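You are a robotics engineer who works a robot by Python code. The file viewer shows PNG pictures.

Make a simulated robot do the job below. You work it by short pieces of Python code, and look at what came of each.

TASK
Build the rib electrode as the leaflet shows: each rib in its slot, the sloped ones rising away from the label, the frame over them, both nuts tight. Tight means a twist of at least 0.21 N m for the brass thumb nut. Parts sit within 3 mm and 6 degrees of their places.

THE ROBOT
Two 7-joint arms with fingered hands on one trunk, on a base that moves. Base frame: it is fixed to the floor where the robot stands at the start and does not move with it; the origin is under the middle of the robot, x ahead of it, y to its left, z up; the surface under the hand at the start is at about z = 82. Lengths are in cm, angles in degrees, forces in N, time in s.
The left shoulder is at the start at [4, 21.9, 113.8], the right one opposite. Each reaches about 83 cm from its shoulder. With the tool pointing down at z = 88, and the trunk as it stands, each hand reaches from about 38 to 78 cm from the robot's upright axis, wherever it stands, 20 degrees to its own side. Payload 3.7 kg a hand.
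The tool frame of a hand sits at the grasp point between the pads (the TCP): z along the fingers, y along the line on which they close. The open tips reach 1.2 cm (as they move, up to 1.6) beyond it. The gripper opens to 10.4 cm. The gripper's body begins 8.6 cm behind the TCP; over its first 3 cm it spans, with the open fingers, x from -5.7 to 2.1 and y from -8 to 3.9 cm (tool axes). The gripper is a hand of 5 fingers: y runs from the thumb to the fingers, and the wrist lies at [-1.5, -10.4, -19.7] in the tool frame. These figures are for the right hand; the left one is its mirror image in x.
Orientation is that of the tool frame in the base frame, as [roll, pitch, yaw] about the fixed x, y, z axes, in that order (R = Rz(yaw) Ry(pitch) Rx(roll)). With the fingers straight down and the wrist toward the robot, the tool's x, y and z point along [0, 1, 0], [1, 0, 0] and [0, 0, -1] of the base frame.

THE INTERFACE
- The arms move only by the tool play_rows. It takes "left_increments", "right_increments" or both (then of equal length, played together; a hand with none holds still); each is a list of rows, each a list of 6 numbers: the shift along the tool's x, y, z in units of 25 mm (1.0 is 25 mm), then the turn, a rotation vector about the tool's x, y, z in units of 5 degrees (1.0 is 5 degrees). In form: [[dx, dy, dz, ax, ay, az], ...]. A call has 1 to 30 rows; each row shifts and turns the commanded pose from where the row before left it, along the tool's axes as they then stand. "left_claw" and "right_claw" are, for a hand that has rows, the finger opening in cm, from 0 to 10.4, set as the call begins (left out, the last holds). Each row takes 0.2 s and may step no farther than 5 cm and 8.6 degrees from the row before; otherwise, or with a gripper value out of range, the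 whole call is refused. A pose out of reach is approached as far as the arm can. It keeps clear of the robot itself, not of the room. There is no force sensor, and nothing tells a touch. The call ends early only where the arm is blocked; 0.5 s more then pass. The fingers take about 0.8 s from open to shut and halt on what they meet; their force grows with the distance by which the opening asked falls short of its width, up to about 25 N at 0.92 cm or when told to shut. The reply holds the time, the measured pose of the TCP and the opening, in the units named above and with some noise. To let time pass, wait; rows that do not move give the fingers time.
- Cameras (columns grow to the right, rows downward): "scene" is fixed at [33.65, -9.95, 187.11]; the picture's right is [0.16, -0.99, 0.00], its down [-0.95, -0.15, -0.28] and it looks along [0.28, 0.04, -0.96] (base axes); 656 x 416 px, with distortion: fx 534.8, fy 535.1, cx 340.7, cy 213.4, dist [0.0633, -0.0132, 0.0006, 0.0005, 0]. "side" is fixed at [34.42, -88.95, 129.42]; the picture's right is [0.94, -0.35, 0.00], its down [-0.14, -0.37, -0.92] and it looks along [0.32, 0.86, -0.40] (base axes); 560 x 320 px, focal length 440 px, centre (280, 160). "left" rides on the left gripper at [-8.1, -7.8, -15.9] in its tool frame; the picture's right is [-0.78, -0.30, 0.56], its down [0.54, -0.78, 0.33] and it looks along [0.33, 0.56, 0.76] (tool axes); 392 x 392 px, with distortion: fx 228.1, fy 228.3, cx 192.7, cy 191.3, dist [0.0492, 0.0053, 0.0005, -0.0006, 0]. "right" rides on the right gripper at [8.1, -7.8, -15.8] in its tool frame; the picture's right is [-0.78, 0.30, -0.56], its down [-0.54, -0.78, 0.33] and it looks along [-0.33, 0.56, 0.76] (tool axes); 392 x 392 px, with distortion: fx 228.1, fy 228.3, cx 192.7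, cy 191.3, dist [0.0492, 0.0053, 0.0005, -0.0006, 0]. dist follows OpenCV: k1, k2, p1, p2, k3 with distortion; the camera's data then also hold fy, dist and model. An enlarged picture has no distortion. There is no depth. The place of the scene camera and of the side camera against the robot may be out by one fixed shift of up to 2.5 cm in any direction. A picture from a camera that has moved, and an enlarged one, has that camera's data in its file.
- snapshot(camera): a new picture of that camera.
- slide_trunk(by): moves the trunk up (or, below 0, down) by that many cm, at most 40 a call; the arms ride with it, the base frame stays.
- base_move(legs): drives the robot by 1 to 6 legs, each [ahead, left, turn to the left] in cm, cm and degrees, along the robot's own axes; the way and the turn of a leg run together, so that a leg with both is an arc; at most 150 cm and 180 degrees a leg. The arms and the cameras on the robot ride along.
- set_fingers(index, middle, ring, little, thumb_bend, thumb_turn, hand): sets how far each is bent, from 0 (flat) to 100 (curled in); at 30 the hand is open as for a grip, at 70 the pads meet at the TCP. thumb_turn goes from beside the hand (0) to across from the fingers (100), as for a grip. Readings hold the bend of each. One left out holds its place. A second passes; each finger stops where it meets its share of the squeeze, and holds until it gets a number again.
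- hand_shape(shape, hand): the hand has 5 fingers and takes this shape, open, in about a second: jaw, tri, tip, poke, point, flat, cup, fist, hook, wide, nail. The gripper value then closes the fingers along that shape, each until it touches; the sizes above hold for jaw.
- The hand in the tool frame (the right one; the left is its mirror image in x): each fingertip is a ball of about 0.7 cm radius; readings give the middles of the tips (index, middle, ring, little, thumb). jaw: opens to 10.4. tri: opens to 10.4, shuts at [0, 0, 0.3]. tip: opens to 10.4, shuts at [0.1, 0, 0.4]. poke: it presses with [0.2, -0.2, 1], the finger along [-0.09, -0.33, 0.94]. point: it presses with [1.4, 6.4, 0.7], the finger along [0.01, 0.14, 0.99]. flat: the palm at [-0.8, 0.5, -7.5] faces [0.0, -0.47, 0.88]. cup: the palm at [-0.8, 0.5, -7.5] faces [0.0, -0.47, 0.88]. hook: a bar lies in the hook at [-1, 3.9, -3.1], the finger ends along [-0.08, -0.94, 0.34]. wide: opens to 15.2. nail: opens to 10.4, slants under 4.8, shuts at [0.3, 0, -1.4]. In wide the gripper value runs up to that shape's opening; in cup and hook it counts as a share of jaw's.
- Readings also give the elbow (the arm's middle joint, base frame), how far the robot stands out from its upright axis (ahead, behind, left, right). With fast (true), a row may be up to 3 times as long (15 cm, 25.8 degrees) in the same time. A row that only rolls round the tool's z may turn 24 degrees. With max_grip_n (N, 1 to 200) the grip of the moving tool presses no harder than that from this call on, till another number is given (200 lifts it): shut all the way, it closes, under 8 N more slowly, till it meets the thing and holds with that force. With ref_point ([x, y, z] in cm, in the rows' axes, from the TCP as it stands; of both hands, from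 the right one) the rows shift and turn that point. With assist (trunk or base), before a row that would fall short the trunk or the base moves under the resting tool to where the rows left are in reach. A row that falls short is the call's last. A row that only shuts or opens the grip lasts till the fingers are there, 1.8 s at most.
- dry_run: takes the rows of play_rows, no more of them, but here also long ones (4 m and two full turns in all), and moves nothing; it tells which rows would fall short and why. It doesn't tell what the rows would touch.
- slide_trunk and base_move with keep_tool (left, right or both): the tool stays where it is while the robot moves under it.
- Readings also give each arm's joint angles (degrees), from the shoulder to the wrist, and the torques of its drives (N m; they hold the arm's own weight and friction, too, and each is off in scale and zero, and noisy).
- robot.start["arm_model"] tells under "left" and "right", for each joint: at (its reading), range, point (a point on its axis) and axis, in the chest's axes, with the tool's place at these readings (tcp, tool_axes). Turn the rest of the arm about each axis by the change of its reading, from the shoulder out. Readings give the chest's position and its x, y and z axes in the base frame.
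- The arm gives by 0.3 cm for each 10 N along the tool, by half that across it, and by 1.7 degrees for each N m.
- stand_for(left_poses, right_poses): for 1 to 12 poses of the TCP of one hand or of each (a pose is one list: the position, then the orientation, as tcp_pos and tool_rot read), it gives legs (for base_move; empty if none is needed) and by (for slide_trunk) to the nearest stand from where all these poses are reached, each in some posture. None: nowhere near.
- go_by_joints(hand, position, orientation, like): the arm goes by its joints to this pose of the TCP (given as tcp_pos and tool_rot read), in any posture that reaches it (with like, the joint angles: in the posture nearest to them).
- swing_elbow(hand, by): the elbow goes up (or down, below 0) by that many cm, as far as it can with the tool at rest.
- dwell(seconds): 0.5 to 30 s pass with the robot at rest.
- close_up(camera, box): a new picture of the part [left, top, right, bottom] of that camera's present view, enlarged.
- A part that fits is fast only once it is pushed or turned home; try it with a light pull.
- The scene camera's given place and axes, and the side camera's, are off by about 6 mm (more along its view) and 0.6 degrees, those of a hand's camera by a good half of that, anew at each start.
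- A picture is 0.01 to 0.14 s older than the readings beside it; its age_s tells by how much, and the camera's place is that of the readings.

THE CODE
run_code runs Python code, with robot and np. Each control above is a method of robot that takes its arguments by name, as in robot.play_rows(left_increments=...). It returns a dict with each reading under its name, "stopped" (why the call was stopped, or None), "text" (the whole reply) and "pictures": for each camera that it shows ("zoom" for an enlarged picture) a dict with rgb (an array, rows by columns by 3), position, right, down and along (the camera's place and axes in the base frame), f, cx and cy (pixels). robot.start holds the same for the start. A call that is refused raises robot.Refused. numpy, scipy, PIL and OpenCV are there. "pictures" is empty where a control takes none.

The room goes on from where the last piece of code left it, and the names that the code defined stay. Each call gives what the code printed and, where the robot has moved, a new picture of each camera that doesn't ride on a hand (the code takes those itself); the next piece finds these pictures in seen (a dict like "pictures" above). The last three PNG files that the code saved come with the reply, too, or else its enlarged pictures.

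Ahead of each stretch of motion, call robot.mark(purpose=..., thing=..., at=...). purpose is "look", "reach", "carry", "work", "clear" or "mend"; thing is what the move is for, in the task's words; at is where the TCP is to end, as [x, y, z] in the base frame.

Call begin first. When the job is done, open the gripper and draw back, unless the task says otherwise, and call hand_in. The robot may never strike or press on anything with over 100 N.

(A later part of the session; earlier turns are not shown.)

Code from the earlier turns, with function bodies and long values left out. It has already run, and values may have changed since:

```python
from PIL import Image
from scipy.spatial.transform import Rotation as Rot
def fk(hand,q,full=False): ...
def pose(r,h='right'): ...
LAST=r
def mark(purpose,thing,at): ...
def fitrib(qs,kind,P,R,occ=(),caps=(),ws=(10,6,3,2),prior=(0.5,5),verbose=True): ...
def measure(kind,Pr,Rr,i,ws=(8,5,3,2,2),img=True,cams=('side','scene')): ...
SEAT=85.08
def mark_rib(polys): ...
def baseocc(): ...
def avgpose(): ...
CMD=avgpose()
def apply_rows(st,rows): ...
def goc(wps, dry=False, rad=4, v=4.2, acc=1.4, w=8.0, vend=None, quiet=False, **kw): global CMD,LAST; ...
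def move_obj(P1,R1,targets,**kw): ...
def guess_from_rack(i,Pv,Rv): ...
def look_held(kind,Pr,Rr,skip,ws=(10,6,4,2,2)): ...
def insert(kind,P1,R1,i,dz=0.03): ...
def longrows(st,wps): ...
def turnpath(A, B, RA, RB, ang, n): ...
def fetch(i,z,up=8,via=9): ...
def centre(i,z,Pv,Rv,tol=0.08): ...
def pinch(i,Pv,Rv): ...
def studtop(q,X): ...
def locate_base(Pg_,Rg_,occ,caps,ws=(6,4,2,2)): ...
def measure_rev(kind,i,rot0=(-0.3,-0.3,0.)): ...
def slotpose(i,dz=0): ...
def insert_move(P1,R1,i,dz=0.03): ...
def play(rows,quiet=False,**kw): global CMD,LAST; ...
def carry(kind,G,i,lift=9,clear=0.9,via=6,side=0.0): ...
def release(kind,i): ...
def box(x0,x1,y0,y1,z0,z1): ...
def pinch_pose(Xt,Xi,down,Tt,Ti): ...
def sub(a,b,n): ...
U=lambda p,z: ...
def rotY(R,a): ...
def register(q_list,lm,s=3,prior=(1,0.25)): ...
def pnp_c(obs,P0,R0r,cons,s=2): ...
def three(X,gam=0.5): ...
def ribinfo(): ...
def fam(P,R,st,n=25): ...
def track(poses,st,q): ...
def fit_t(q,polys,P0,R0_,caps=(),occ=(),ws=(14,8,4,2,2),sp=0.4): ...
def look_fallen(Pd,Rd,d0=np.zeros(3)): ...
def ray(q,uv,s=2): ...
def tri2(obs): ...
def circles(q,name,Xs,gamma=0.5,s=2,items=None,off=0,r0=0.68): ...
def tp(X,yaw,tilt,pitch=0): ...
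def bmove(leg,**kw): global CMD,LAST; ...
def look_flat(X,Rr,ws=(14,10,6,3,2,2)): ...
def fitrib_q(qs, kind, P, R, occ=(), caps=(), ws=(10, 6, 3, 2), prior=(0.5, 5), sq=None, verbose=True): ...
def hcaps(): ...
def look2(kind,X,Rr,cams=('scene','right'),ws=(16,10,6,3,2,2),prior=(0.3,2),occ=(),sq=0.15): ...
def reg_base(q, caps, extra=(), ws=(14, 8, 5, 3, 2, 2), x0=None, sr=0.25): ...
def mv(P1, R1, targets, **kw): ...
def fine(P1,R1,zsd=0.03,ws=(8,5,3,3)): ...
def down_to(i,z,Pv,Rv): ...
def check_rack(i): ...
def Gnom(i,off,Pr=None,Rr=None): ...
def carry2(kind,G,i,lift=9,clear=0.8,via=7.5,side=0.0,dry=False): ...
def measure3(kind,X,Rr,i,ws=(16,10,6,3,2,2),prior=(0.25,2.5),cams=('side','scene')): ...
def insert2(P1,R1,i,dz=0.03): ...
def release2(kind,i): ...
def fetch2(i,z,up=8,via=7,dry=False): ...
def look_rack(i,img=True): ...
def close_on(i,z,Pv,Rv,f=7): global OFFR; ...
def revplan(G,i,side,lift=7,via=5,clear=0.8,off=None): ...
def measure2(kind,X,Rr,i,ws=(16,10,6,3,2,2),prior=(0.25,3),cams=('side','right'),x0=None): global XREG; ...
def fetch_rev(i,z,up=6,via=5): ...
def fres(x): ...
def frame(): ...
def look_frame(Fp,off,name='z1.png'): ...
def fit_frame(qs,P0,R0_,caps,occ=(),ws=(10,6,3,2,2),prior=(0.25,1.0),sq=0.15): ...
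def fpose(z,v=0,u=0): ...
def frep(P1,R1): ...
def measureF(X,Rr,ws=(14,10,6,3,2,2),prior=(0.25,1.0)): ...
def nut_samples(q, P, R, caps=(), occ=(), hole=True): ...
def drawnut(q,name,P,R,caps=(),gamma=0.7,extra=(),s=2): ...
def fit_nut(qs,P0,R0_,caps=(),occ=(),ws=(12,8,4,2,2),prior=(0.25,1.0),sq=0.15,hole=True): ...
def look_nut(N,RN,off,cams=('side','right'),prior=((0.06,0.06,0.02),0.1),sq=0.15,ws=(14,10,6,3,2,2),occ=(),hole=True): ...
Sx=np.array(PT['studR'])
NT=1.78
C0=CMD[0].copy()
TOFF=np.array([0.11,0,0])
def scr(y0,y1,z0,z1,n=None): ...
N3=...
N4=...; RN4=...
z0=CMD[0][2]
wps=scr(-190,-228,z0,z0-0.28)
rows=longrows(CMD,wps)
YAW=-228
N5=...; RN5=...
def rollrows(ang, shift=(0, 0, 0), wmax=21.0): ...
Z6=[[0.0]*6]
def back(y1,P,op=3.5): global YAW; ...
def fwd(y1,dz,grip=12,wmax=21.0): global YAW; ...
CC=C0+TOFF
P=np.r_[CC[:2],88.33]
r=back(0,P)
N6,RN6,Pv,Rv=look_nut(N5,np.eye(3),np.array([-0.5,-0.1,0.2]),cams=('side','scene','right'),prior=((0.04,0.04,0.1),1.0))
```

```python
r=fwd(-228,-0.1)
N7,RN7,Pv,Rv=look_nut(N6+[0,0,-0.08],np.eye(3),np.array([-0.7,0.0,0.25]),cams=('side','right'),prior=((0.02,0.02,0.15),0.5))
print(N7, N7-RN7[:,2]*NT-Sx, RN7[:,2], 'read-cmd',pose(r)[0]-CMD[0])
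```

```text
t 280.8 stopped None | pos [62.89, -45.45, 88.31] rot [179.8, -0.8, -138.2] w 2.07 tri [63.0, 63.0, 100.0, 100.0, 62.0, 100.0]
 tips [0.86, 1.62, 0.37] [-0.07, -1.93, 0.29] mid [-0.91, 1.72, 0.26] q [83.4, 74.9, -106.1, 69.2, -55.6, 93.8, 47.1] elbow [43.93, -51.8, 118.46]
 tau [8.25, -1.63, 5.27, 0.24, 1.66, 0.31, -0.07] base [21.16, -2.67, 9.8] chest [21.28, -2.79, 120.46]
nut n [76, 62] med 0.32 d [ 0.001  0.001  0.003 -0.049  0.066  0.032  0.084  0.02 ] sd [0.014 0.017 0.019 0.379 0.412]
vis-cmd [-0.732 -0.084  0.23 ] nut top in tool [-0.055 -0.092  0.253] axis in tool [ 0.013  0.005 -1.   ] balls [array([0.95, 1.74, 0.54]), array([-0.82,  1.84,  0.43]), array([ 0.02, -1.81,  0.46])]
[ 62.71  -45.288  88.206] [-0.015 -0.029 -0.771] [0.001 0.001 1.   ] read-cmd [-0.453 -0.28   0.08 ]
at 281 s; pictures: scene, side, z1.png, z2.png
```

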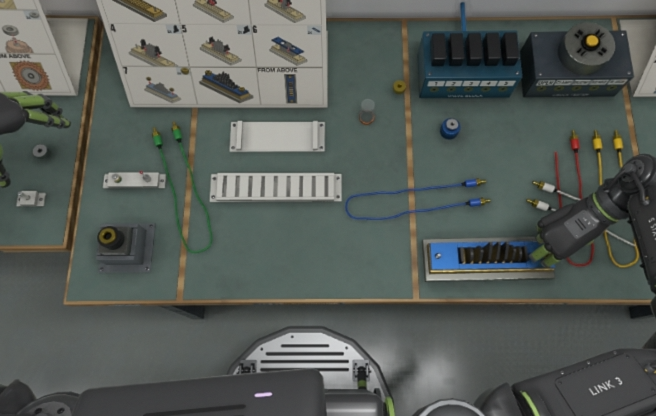

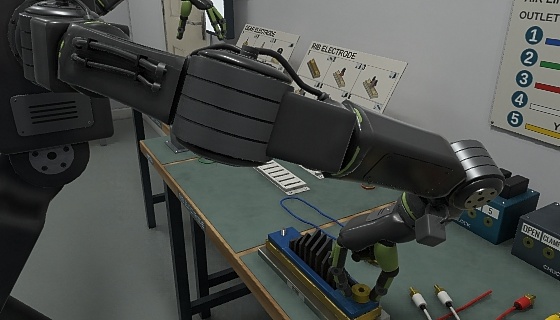

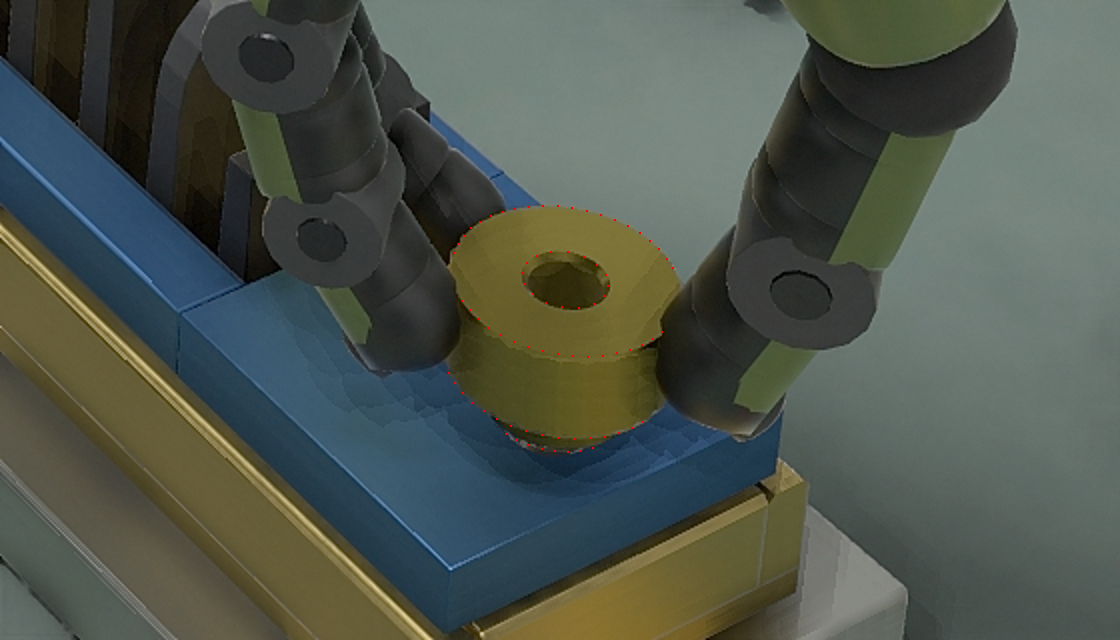

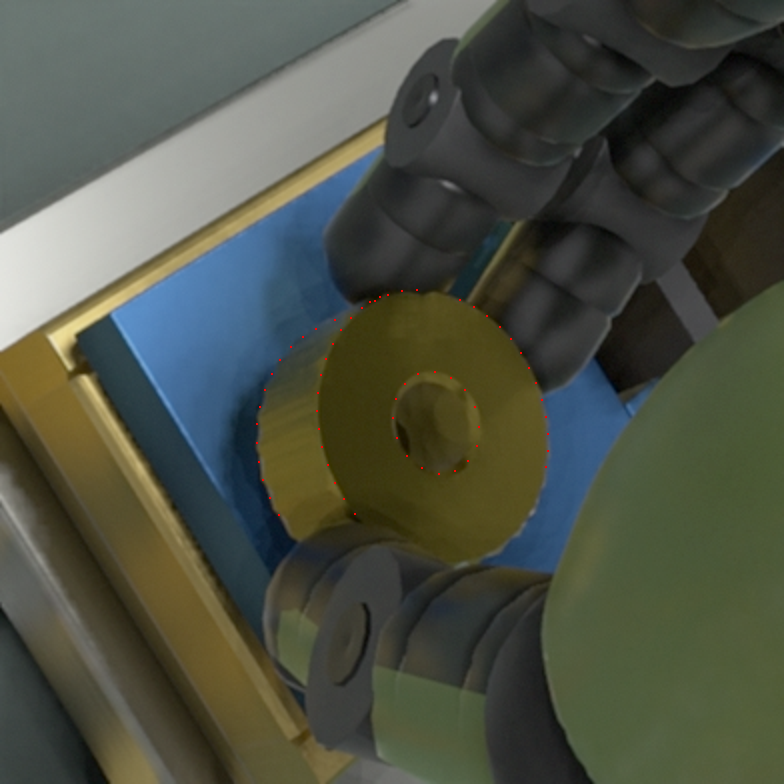

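```python
Ncur=N7.copy()
for k in range(3):
    P=np.r_[CC[:2],Ncur[2]+0.07]
    mark('work','brass thumb nut',P)
    r=back(0,P)
    if r['stopped']: break
    r=fwd(-228,-0.1)
    if r['stopped']: break
    Nn,RNn,Pv,Rv=look_nut(np.r_[N6[:2],Ncur[2]-0.079],np.eye(3),np.array([-0.7,0.0,0.25]),cams=('side','right'),prior=((0.02,0.02,0.15),0.5))
    print('>>',Nn,Nn[2]-Ncur[2]); d=Nn[2]-Ncur[2]; Ncur=Nn
    if abs(d+0.079)>0.04: break
```

```text
t 284.6 stopped None | pos [62.89, -45.22, 88.34] rot [-179.7, 0.6, 90.1] w 3.45 tri [57.0, 57.0, 95.0, 96.0, 57.0, 100.0]
 tips [0.87, 2.37, 0.44] [0.04, -2.62, 0.3] mid [-0.91, 2.46, 0.38] q [86.5, 106.7, -111.0, 117.8, -124.7, 36.2, -142.2] elbow [26.98, -55.17, 119.49]
 tau [2.71, -0.35, 6.18, 0.0, -0.17, -0.73, -0.04] base [21.17, -2.67, 9.8] chest [21.39, -2.69, 119.78]
t 288.3 stopped None | pos [63.02, -45.37, 88.27] rot [179.9, -0.8, -138.3] w 2.14 tri [63.0, 63.0, 100.0, 100.0, 62.0, 100.0]
 tips [0.86, 1.69, 0.44] [0.03, -1.88, 0.31] mid [-0.9, 1.72, 0.31] q [81.0, 75.6, -101.7, 70.0, -57.1, 94.7, 48.3] elbow [43.45, -51.73, 117.98]
 tau [7.99, 0.57, 5.45, 0.62, 1.48, 0.61, 0.02] base [21.16, -2.67, 9.8] chest [21.41, -2.65, 119.86]
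nut n [77, 66] med 0.35 d [ 0.002  0.001  0.004 -0.064  0.037  0.021  0.092  0.02 ] sd [0.014 0.018 0.019 0.385 0.421]
vis-cmd [-0.721 -0.092  0.23 ] nut top in tool [-0.053 -0.078  0.275] axis in tool [ 0.012 -0.    -1.   ] balls [array([0.94, 1.8 , 0.59]), array([-0.82,  1.83,  0.46]), array([ 0.11, -1.77,  0.46])]
>> [ 62.711 -45.288  88.13 ] -0.07547688907018824
t 292.2 stopped None | pos [63.05, -45.24, 88.46] rot [-179.7, 0.6, 90.4] w 3.48 tri [57.0, 57.0, 95.0, 97.0, 57.0, 100.0]
 tips [0.95, 2.33, 0.39] [0.04, -2.57, 0.28] mid [-0.95, 2.4, 0.35] q [84.8, 106.6, -109.3, 117.8, -124.3, 36.0, -142.3] elbow [26.93, -55.44, 119.68]
 tau [2.63, 0.02, 6.18, -0.02, -0.2, -0.68, 0.03] base [21.17, -2.67, 9.8] chest [21.34, -2.64, 119.46]
t 295.9 stopped None | pos [63.08, -45.43, 88.2] rot [179.9, -0.9, -138.2] w 2.21 tri [64.0, 63.0, 100.0, 100.0, 62.0, 100.0]
 tips [0.94, 1.59, 0.37] [-0.14, -1.92, 0.32] mid [-0.91, 1.67, 0.31] q [82.2, 75.6, -103.2, 70.0, -56.7, 94.8, 48.1] elbow [43.46, -51.73, 117.8]
 tau [8.78, 0.07, 5.37, 0.55, 1.49, 0.86, 0.03] base [21.17, -2.67, 9.8] chest [21.29, -2.87, 119.68]
nut n [76, 63] med 0.36 d [ 0.002  0.001  0.001 -0.032  0.004  0.046  0.085  0.028] sd [0.014 0.017 0.019 0.385 0.416]
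vis-cmd [-0.746 -0.085  0.222] nut top in tool [-0.067 -0.1    0.269] axis in tool [ 0.012  0.003 -1.   ] balls [array([1.04, 1.72, 0.52]), array([-0.81,  1.8 ,  0.46]), array([-0.04, -1.79,  0.47])]
>> [ 62.71  -45.288  88.052] -0.07797592139448284
t 299.7 stopped None | pos [63.09, -45.28, 88.34] rot [-179.7, 0.6, 90.2] w 3.5 tri [56.0, 56.0, 95.0, 96.0, 56.0, 100.0]
 tips [0.84, 2.48, 0.42] [-0.04, -2.53, 0.29] mid [-0.76, 2.52, 0.38] q [83.9, 106.6, -108.5, 118.1, -124.6, 36.0, -141.6] elbow [27.04, -55.28, 119.73]
 tau [2.88, 1.07, 6.13, 0.08, -0.2, -0.72, -0.04] base [21.17, -2.67, 9.8] chest [21.3, -2.59, 119.44]
t 303.7 stopped None | pos [62.92, -45.51, 88.19] rot [179.8, -1.1, -138.1] w 2.04 tri [64.0, 63.0, 100.0, 100.0, 62.0, 100.0]
 tips [0.93, 1.42, 0.39] [-0.15, -2.01, 0.32] mid [-0.93, 1.68, 0.32] q [82.6, 75.4, -103.9, 70.0, -56.7, 94.8, 48.2] elbow [43.56, -51.65, 118.07]
 tau [8.13, -1.23, 5.59, 0.86, 1.61, 0.36, -0.08] base [21.16, -2.67, 9.8] chest [21.27, -2.74, 119.61]
nut n [70, 59] med 0.34 d [ 0.003  0.002  0.001 -0.068  0.021  0.144  0.065  0.   ] sd [0.015 0.018 0.019 0.389 0.423]
vis-cmd [-0.844 -0.065  0.25 ] nut top in tool [-0.129 -0.181  0.295] axis in tool [ 0.019  0.003 -1.   ] balls [array([1.09, 1.63, 0.52]), array([-0.77,  1.89,  0.45]), array([ 0.01, -1.8 ,  0.45])]
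>> [ 62.711 -45.287  87.974] -0.07809548284124901
at 304 s; pictures: scene, side, z1.png, z2.png
```

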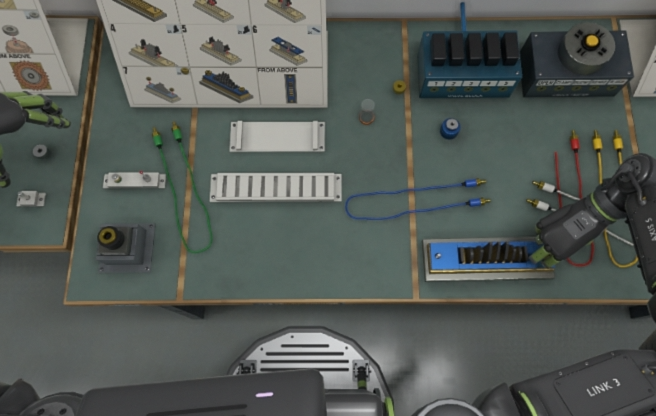

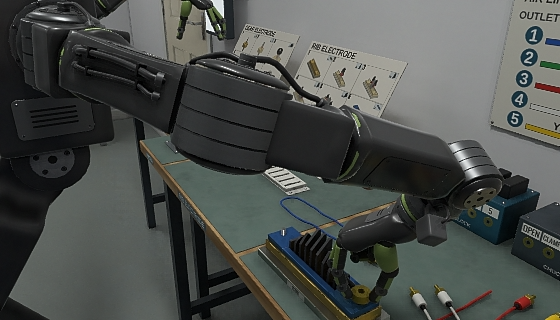

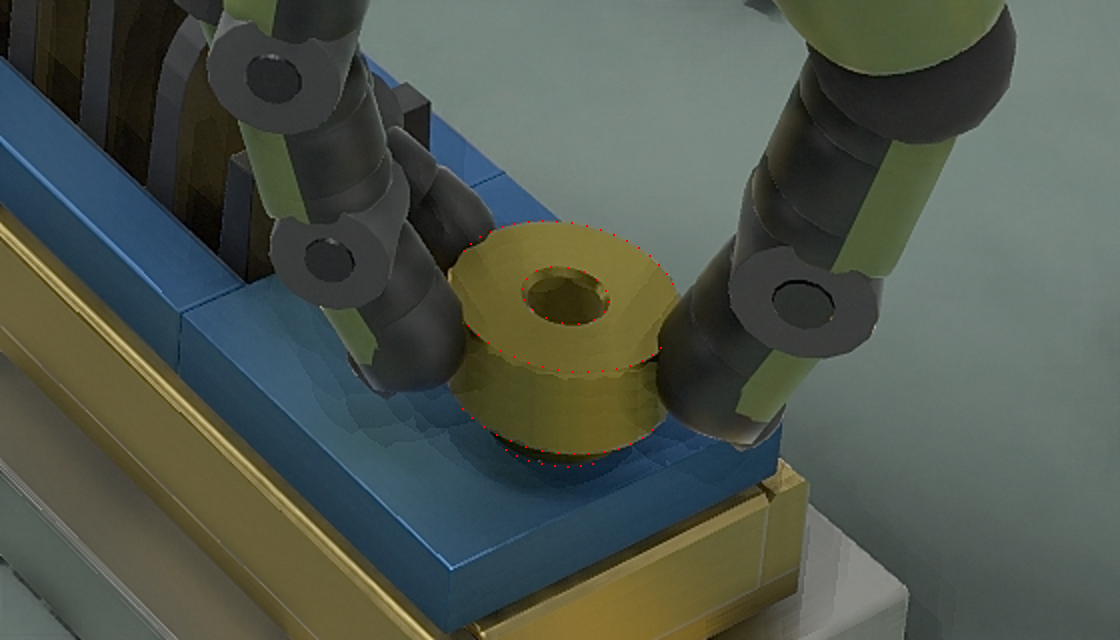

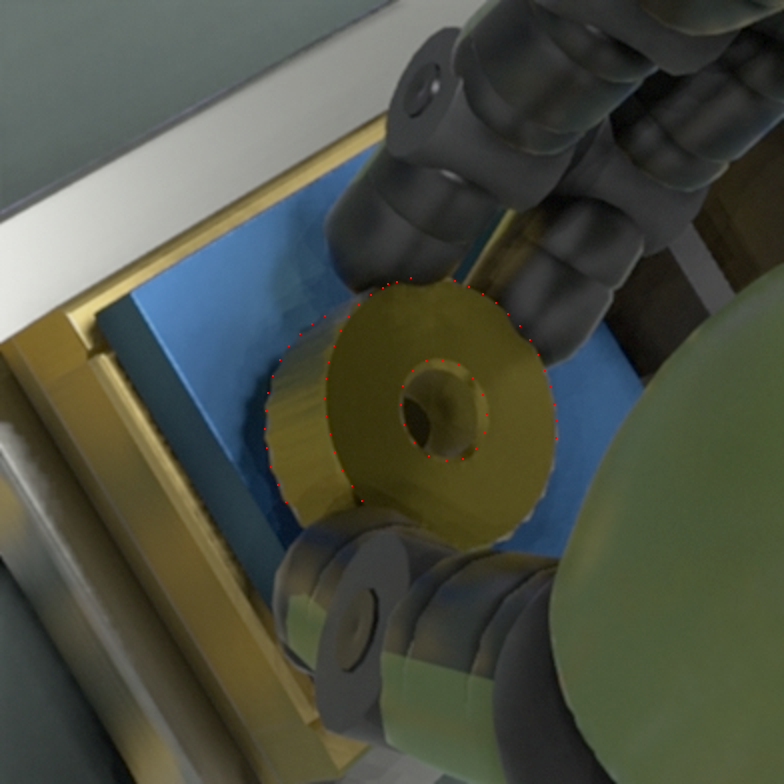

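```python
def avg(n=12,h='right'):
    T=[];Q=[];Y=[];Pp=[]
    for i in range(n):
        s=robot.snapshot(camera='side'); T.append(s[h+'_joint torques']); Q.append(s[h+'_joint angles']); Y.append(s[h+'_tool_rot']); Pp.append(s[h+'_tcp_pos'])
    return np.array(T),np.array(Q),np.array(Y),np.array(Pp),s
s=robot.snapshot(camera='side'); print(s.keys(), s['time'] if 'time' in s else None)
print(s['text'][:600])
```

```text
dict_keys(['stopped', 'text', 'taken', 'pictures']) None
taken
at 304 s; pictures: none, as the robot has not moved
```

```python
P=np.r_[CC[:2]+[0.05,0.0],Ncur[2]+0.07]
mark('work','brass thumb nut',P)
r=back(0,P)
r=fwd(-228,-0.1)
Nn,RNn,Pv,Rv=look_nut(np.r_[N6[:2],Ncur[2]-0.06],np.eye(3),np.array([-0.7,0.0,0.25]),cams=('side','right'),prior=((0.02,0.02,0.15),0.5))
print('>>',Nn,Nn[2]-Ncur[2]); Ncur=Nn
```

```text
t 307.5 stopped None | pos [62.97, -45.17, 87.98] rot [179.8, 0.5, 90.3] w 3.54 tri [56.0, 57.0, 95.0, 96.0, 57.0, 100.0]
 tips [0.87, 2.53, 0.42] [-0.01, -2.55, 0.31] mid [-0.91, 2.37, 0.32] q [85.9, 106.8, -110.7, 117.9, -125.3, 35.5, -141.7] elbow [26.97, -54.95, 119.32]
 tau [2.93, 0.61, 5.96, 0.01, -0.19, -0.73, -0.03] base [21.17, -2.67, 9.8] chest [21.33, -2.68, 119.4]
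t 311.2 stopped None | pos [63.01, -45.53, 88.12] rot [179.8, -1.1, -138.7] w 2.05 tri [64.0, 63.0, 100.0, 100.0, 62.0, 100.0]
 tips [0.97, 1.55, 0.48] [-0.02, -1.88, 0.38] mid [-0.95, 1.69, 0.33] q [81.0, 75.2, -102.5, 69.5, -56.7, 94.3, 48.2] elbow [43.97, -51.43, 118.14]
 tau [8.81, -0.33, 5.9, 0.5, 1.56, -0.01, -0.1] base [21.16, -2.67, 9.8] chest [21.34, -2.79, 119.97]
nut n [72, 61] med 0.35 d [ 0.001  0.002 -0.015 -0.059  0.035  0.097  0.081  0.008] sd [0.015 0.018 0.019 0.388 0.42 ]
vis-cmd [-0.797 -0.081  0.242] nut top in tool [-0.068 -0.103  0.286] axis in tool [ 0.018  0.002 -1.   ] balls [array([1.07, 1.68, 0.61]), array([-0.85,  1.82,  0.46]), array([ 0.08, -1.75,  0.51])]
>> [ 62.71  -45.287  87.899] -0.07521211288306517
at 311 s; pictures: scene, side, z1.png, z2.png
```

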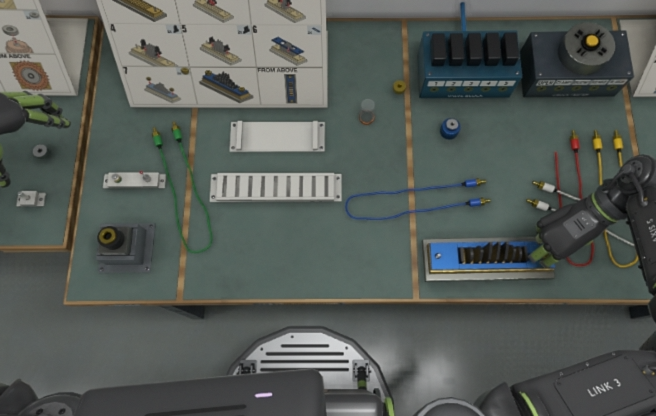

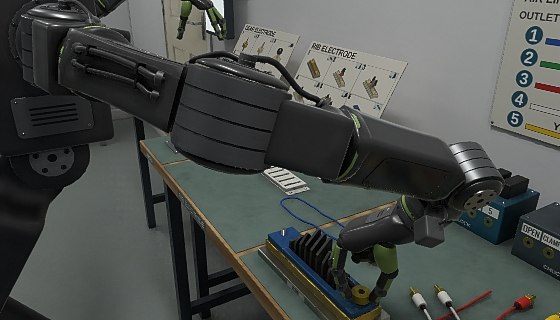

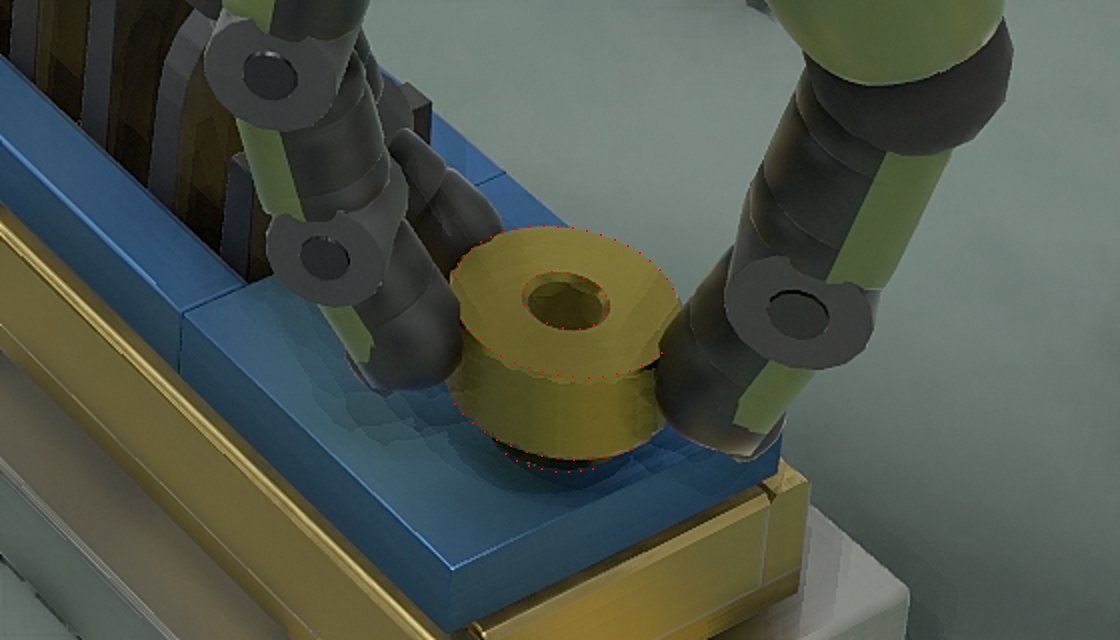

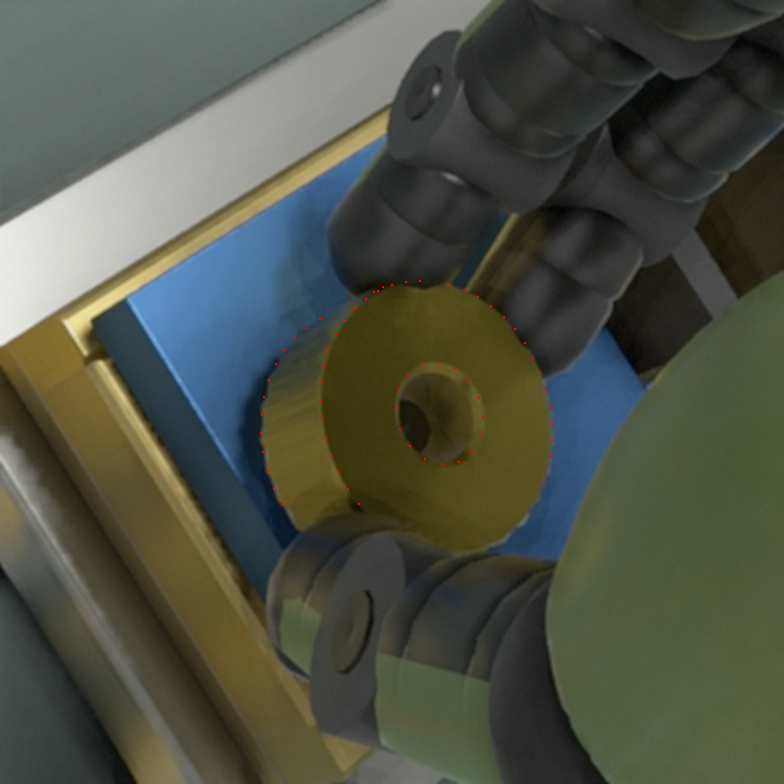

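```python
q=np.array(LAST['right_joint angles']); Pf,Rf,pts,axs=fk('right',q,True)
a7=Rf.T@axs[6]; l7=Rf.T@np.cross(axs[6],Pf-pts[6])/100
print('axis 7 in tool',a7,'lever (m)',l7)
P=np.r_[CC[:2]+[0.05,0.03],Ncur[2]+0.04]
mark('work','brass thumb nut',P)
r=back(0,P)
LOG=[]
def seg(y1,first=False,grip=200,dz=0.0):
    global YAW
    k=int(np.ceil((YAW-y1)/8.4)); rows=[[0,0,0,0,0,(YAW-y1)/k/5] for _ in range(k)]; rows[0][2]=-dz/2.5
    r=play((Z6 if first else [])+rows,quiet=True,right_claw=0,max_grip_n=grip); YAW=y1
    P2,R2=pose(r); e=Rot.from_matrix(R2@CMD[1].T).as_rotvec(degrees=True)
    print('yaw',y1,'t',r['time'],'tau',r['right_joint torques'],'rot err',e,'pos err',P2-CMD[0],'w',r['right_grip_width'],r['right_fingertips'][0],r['right_fingertips'][1],r['right_fingertips'][4])
    LOG.append((y1,r['right_joint torques'],r['right_joint angles'],e)); return r
r=seg(-66,True,grip=22,dz=-0.04)
Nn,RNn,Pv,Rv=look_nut(np.r_[N6[:2],Ncur[2]-0.02],np.eye(3),np.array([-0.6,-0.1,0.2]),cams=('side','right'),prior=((0.02,0.02,0.15),0.5))
print('>>',Nn,Nn[2]-Ncur[2])
```

```text
axis 7 in tool [0.    0.602 0.799] lever (m) [ 0.035  0.012 -0.009]
t 315.1 stopped None | pos [63.03, -45.32, 88.04] rot [-179.8, 0.6, 90.0] w 3.58 tri [57.0, 57.0, 95.0, 96.0, 56.0, 100.0]
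 tips [0.87, 2.3, 0.41] [0.02, -2.67, 0.29] mid [-0.92, 2.54, 0.38] q [86.4, 106.7, -110.9, 117.7, -124.8, 36.0, -142.0] elbow [27.15, -55.04, 119.12]
 tau [2.33, -0.52, 6.27, 0.17, -0.2, -0.6, -0.04] base [21.17, -2.67, 9.8] chest [21.29, -2.6, 119.44]
yaw -66 t 317.8 tau [6.15, -0.08, 5.46, -0.1, -0.44, 0.27, -0.05] rot err [-0.355  0.06   0.101] pos err [-0.283  0.03   0.071] w 1.98 [0.98, 1.53, 0.29] [-1.06, 1.74, 0.37] [-0.07, -1.77, 0.23]
nut n [15, 57] med 0.39 d [ 0.001 -0.001  0.008  0.091 -0.091  0.015 -0.046 -0.004] sd [0.019 0.019 0.027 0.44  0.453]
vis-cmd [-0.615 -0.054  0.204] nut top in tool [-0.1    0.059  0.216] axis in tool [-0.007  0.006 -1.   ] balls [array([1.11, 1.5 , 0.49]), array([-0.93,  1.71,  0.57]), array([ 0.06, -1.8 ,  0.43])]
>> [ 62.71  -45.29   87.887] -0.011890385871723197
at 318 s; pictures: scene, side, z1.png, z2.png
```

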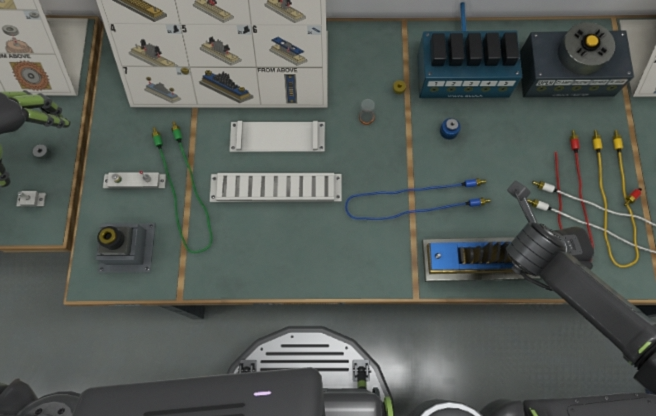

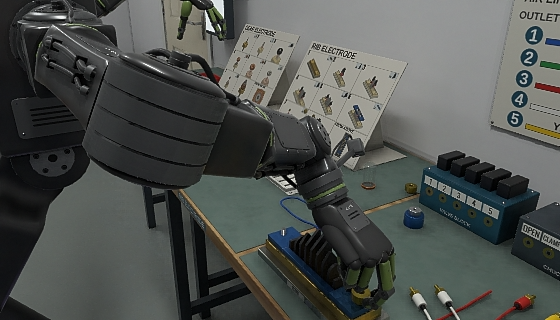

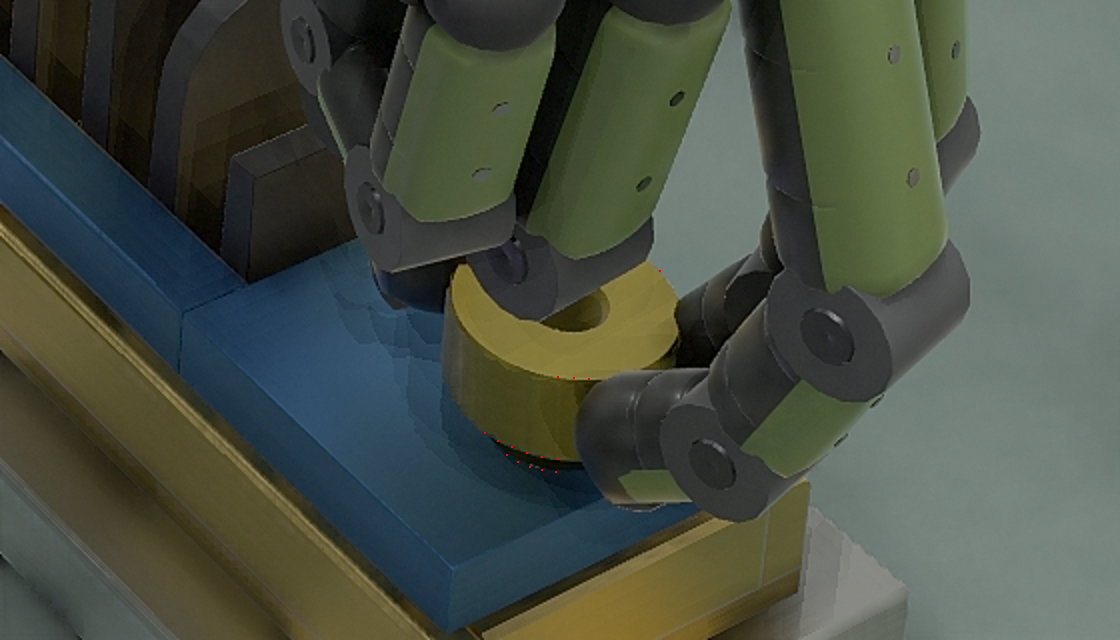

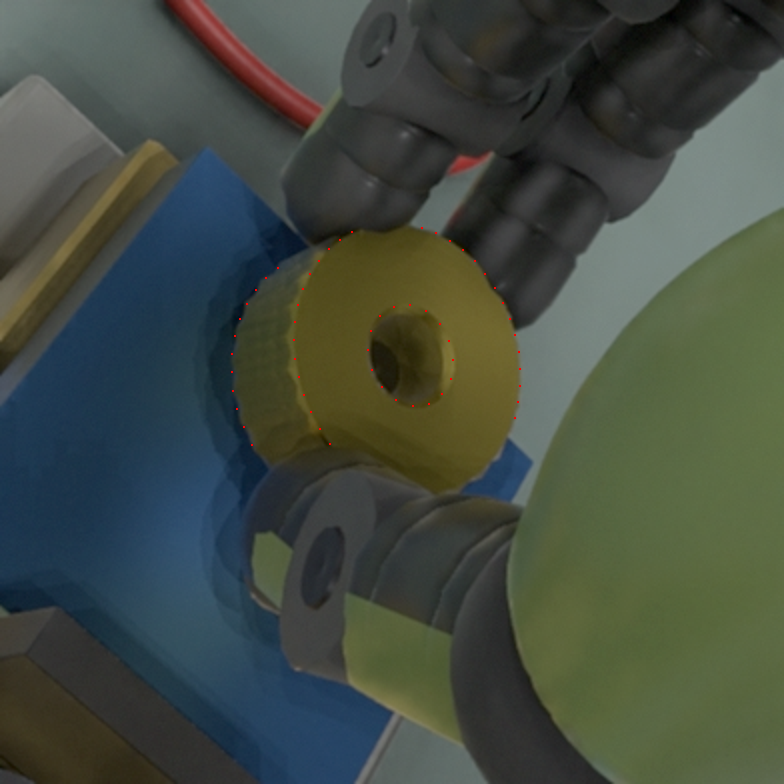

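```python
for y in (-124,-178,-228):
    r=seg(y,grip=22)
    if r['stopped'] or r['right_joint torques'][6]>0.12: break
Nn,RNn,Pv,Rv=look_nut(np.r_[N6[:2],Ncur[2]-0.05],np.eye(3),np.array([-0.7,-0.05,0.25]),cams=('side','right'),prior=((0.02,0.02,0.15),0.5))
print('>>',Nn,Nn[2]-Ncur[2])
```

```text
yaw -124 t 319.6 tau [8.28, -0.28, 5.12, 0.58, 0.61, 1.11, -0.13] rot err [-0.692  0.226 -0.001] pos err [-0.343 -0.13   0.201] w 1.99 [0.81, 1.66, 0.39] [-0.96, 1.75, 0.29] [0.28, -1.73, 0.22]
yaw -178 t 321.3 tau [8.84, -0.65, 5.01, 0.66, 1.48, 0.75, -0.14] rot err [-0.616  0.48  -0.203] pos err [-0.193 -0.47   0.071] w 1.95 [0.83, 1.68, 0.38] [-0.9, 1.74, 0.24] [-0.09, -1.75, 0.35]
yaw -228 t 322.8 tau [9.02, 0.86, 6.08, 1.02, 1.83, 0.46, -0.02] rot err [-0.617  0.387 -0.099] pos err [-0.453 -0.36   0.071] w 1.95 [0.85, 1.48, 0.31] [-0.9, 1.74, 0.24] [-0.18, -1.88, 0.3]
nut n [71, 57] med 0.36 d [ 0.002  0.002 -0.026 -0.048  0.028  0.145  0.127  0.058] sd [0.015 0.018 0.019 0.385 0.427]
vis-cmd [-0.845 -0.177  0.192] nut top in tool [-0.144 -0.085  0.266] axis in tool [ 0.01  -0.003 -1.   ] balls [array([1.02, 1.6 , 0.46]), array([-0.73,  1.86,  0.39]), array([-0.01, -1.76,  0.45])]
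>> [ 62.71  -45.287  87.823] -0.07598986208397207
at 323 s; pictures: scene, side, z1.png, z2.png
```

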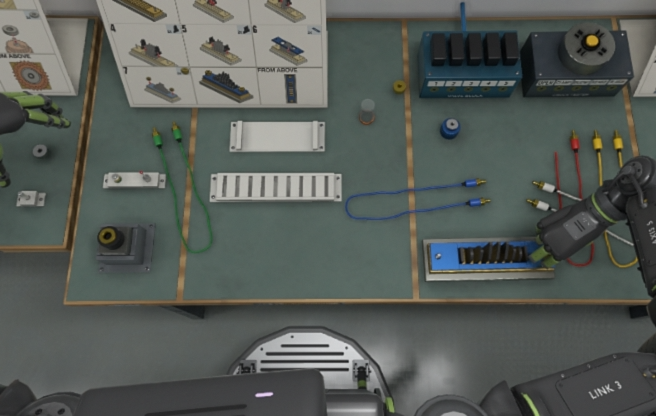

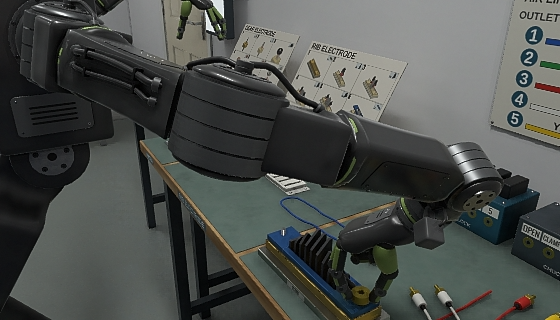

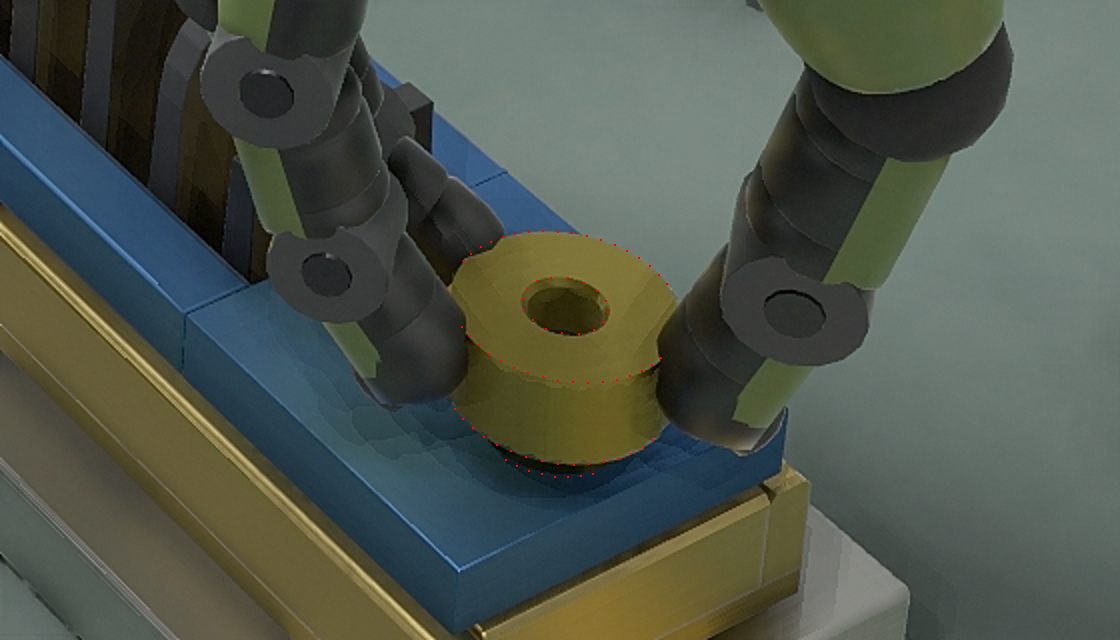

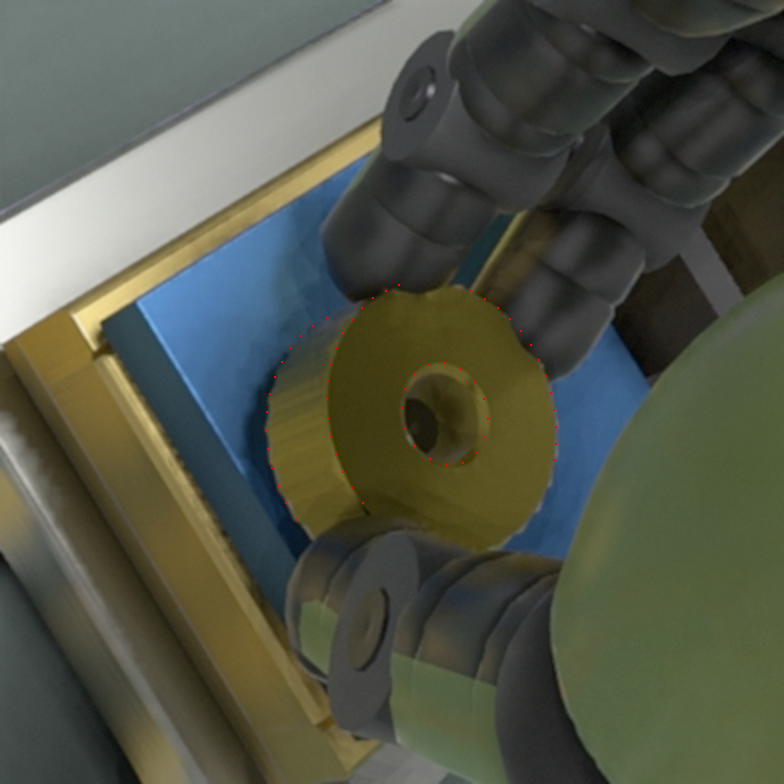

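```python
Ncur=Nn
P=np.r_[CC[:2]+[0.05,0.03],Ncur[2]+0.06]
mark('work','brass thumb nut',P)
r=back(0,P)
print(SEAT)
res=measureF(*fpose(SEAT))
```

```text
t 326.6 stopped None | pos [63.06, -45.13, 88.1] rot [-179.9, 0.6, 90.3] w 3.58 tri [56.0, 57.0, 95.0, 96.0, 55.0, 100.0]
 tips [0.88, 2.47, 0.42] [-0.04, -2.6, 0.33] mid [-0.94, 2.55, 0.27] q [79.7, 105.8, -106.3, 117.7, -126.2, 34.0, -139.4] elbow [27.56, -55.13, 120.31]
 tau [2.77, 0.99, 5.92, -0.19, -0.19, -0.62, -0.02] base [21.17, -2.67, 9.8] chest [21.28, -2.74, 119.56]
85.08
fit n [767, 809] med 0.3 inl 0.91 d [-0.056  0.022  0.029  0.084  0.184  0.149  0.     0.     0.   ] sd [0.012 0.016 0.022 0.141 0.365 0.091]
frame (v,u,z) [-0.056  0.022 85.109] rot [0.084 0.184 0.149] | holes vs studs [-0.083  0.039 -2.077] [-0.03   0.004 -2.102]
at 327 s; pictures: scene, side, z1.png, z2.png
```

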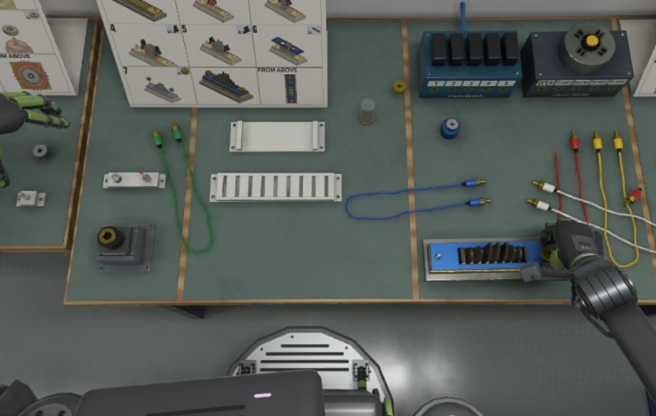

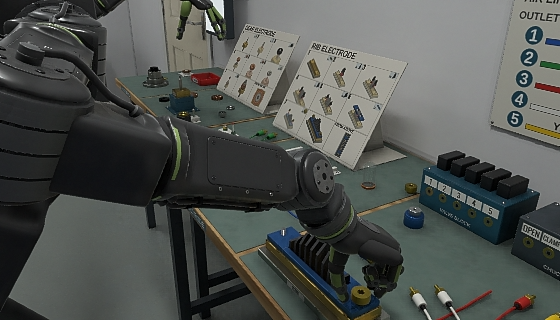

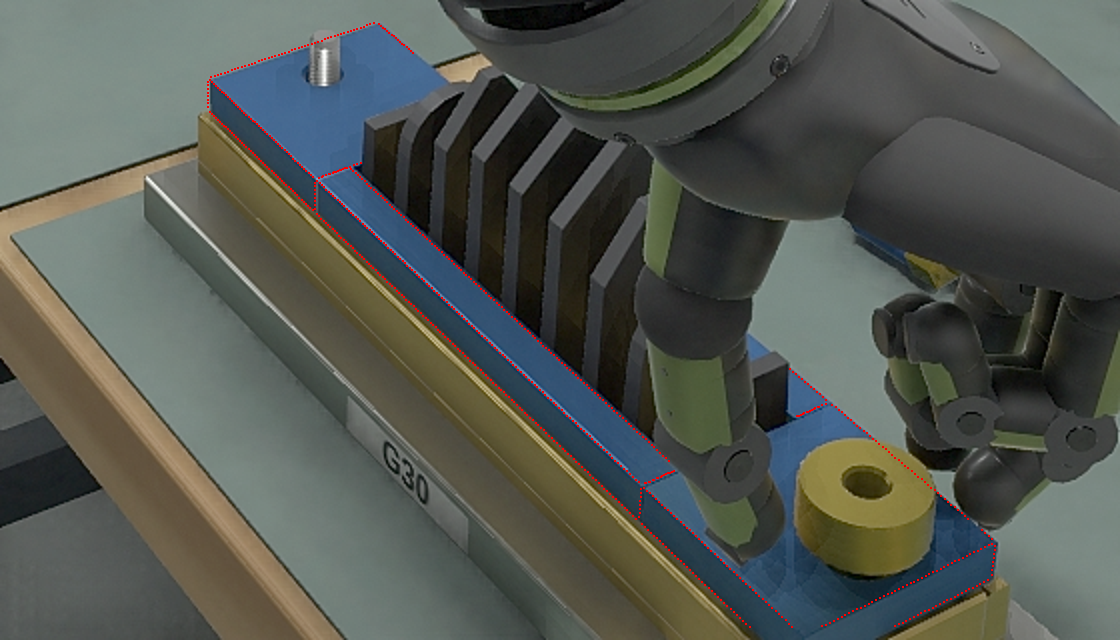

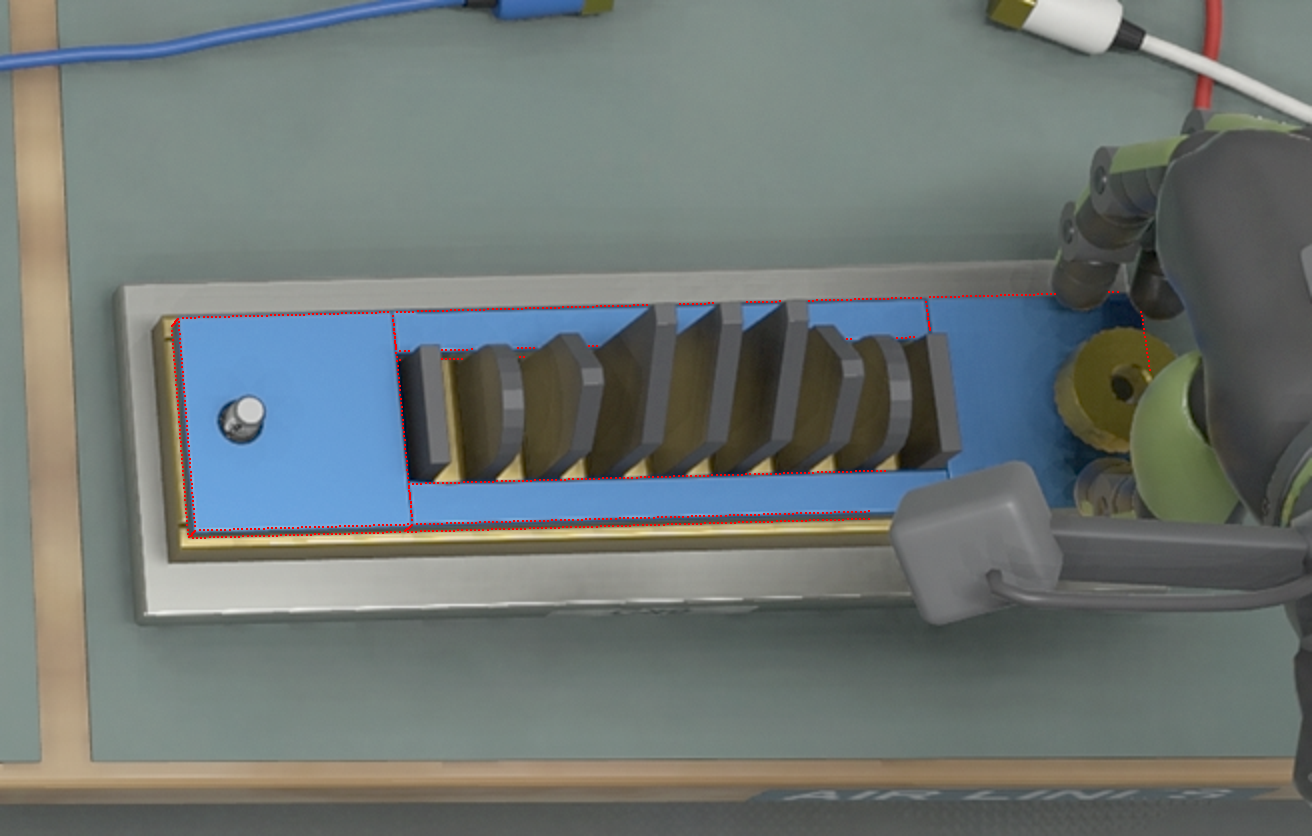

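```python
r=seg(-42,True,grip=22,dz=-0.02)
if r['right_joint torques'][6]<0.1: r=seg(-84,grip=22)
Nn,RNn,Pv,Rv=look_nut(np.r_[N6[:2],Ncur[2]-0.02],np.eye(3),np.array([-0.6,-0.05,0.2]),cams=('side','right'),prior=((0.02,0.02,0.15),0.5))
print('>>',Nn,Nn[2]-Ncur[2])
import shutil; shutil.copy('z1.png','y1.png'); shutil.copy('z2.png','y2.png')
res=measureF(*fpose(SEAT))
Image.open('y1.png').save('z2.png'); Image.open('y2.png').save('z3.png'); Image.open('z1.png').copy().save('z1.png')
```

```text
yaw -42 t 329.1 tau [4.07, 2.11, 5.43, -0.98, -0.73, 1.17, -0.11] rot err [-0.714  0.104  0.102] pos err [-0.233  0.09   0.077] w 1.9 [0.92, 1.4, 0.46] [-0.95, 1.82, 0.33] [-0.09, -1.75, 0.21]
yaw -84 t 330.6 tau [4.83, 2.4, 3.37, 0.54, 0.77, 1.86, -0.1] rot err [-0.753 -0.483  0.297] pos err [-0.093 -0.08   0.087] w 1.87 [1.0, 1.27, 0.27] [-0.91, 1.91, 0.53] [-0.22, -1.72, 0.23]
nut n [30, 52] med 0.29 d [-0.005  0.001  0.012  0.06  -0.048 -0.224  0.057  0.04 ] sd [0.017 0.019 0.023 0.447 0.416]
vis-cmd [-0.376 -0.107  0.16 ] nut top in tool [-0.316  0.003  0.206] axis in tool [ 0.004  0.016 -1.   ] balls [array([1.35, 1.3 , 0.48]), array([-0.56,  1.94,  0.74]), array([ 0.13, -1.69,  0.44])]
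>> [ 62.704 -45.287  87.815] -0.008016146463049267
fit n [729, 655] med 0.24 inl 0.95 d [-0.052 -0.123  0.122  0.114 -0.194  0.002  0.     0.     0.   ] sd [0.013 0.016 0.022 0.124 0.393 0.092]
frame (v,u,z) [-0.052 -0.123 85.202] rot [ 0.114 -0.194  0.002] | holes vs studs [-0.052 -0.105 -1.979] [-0.052 -0.141 -2.015]
at 331 s; pictures: scene, side, z2.png, z3.png, z1.png
```

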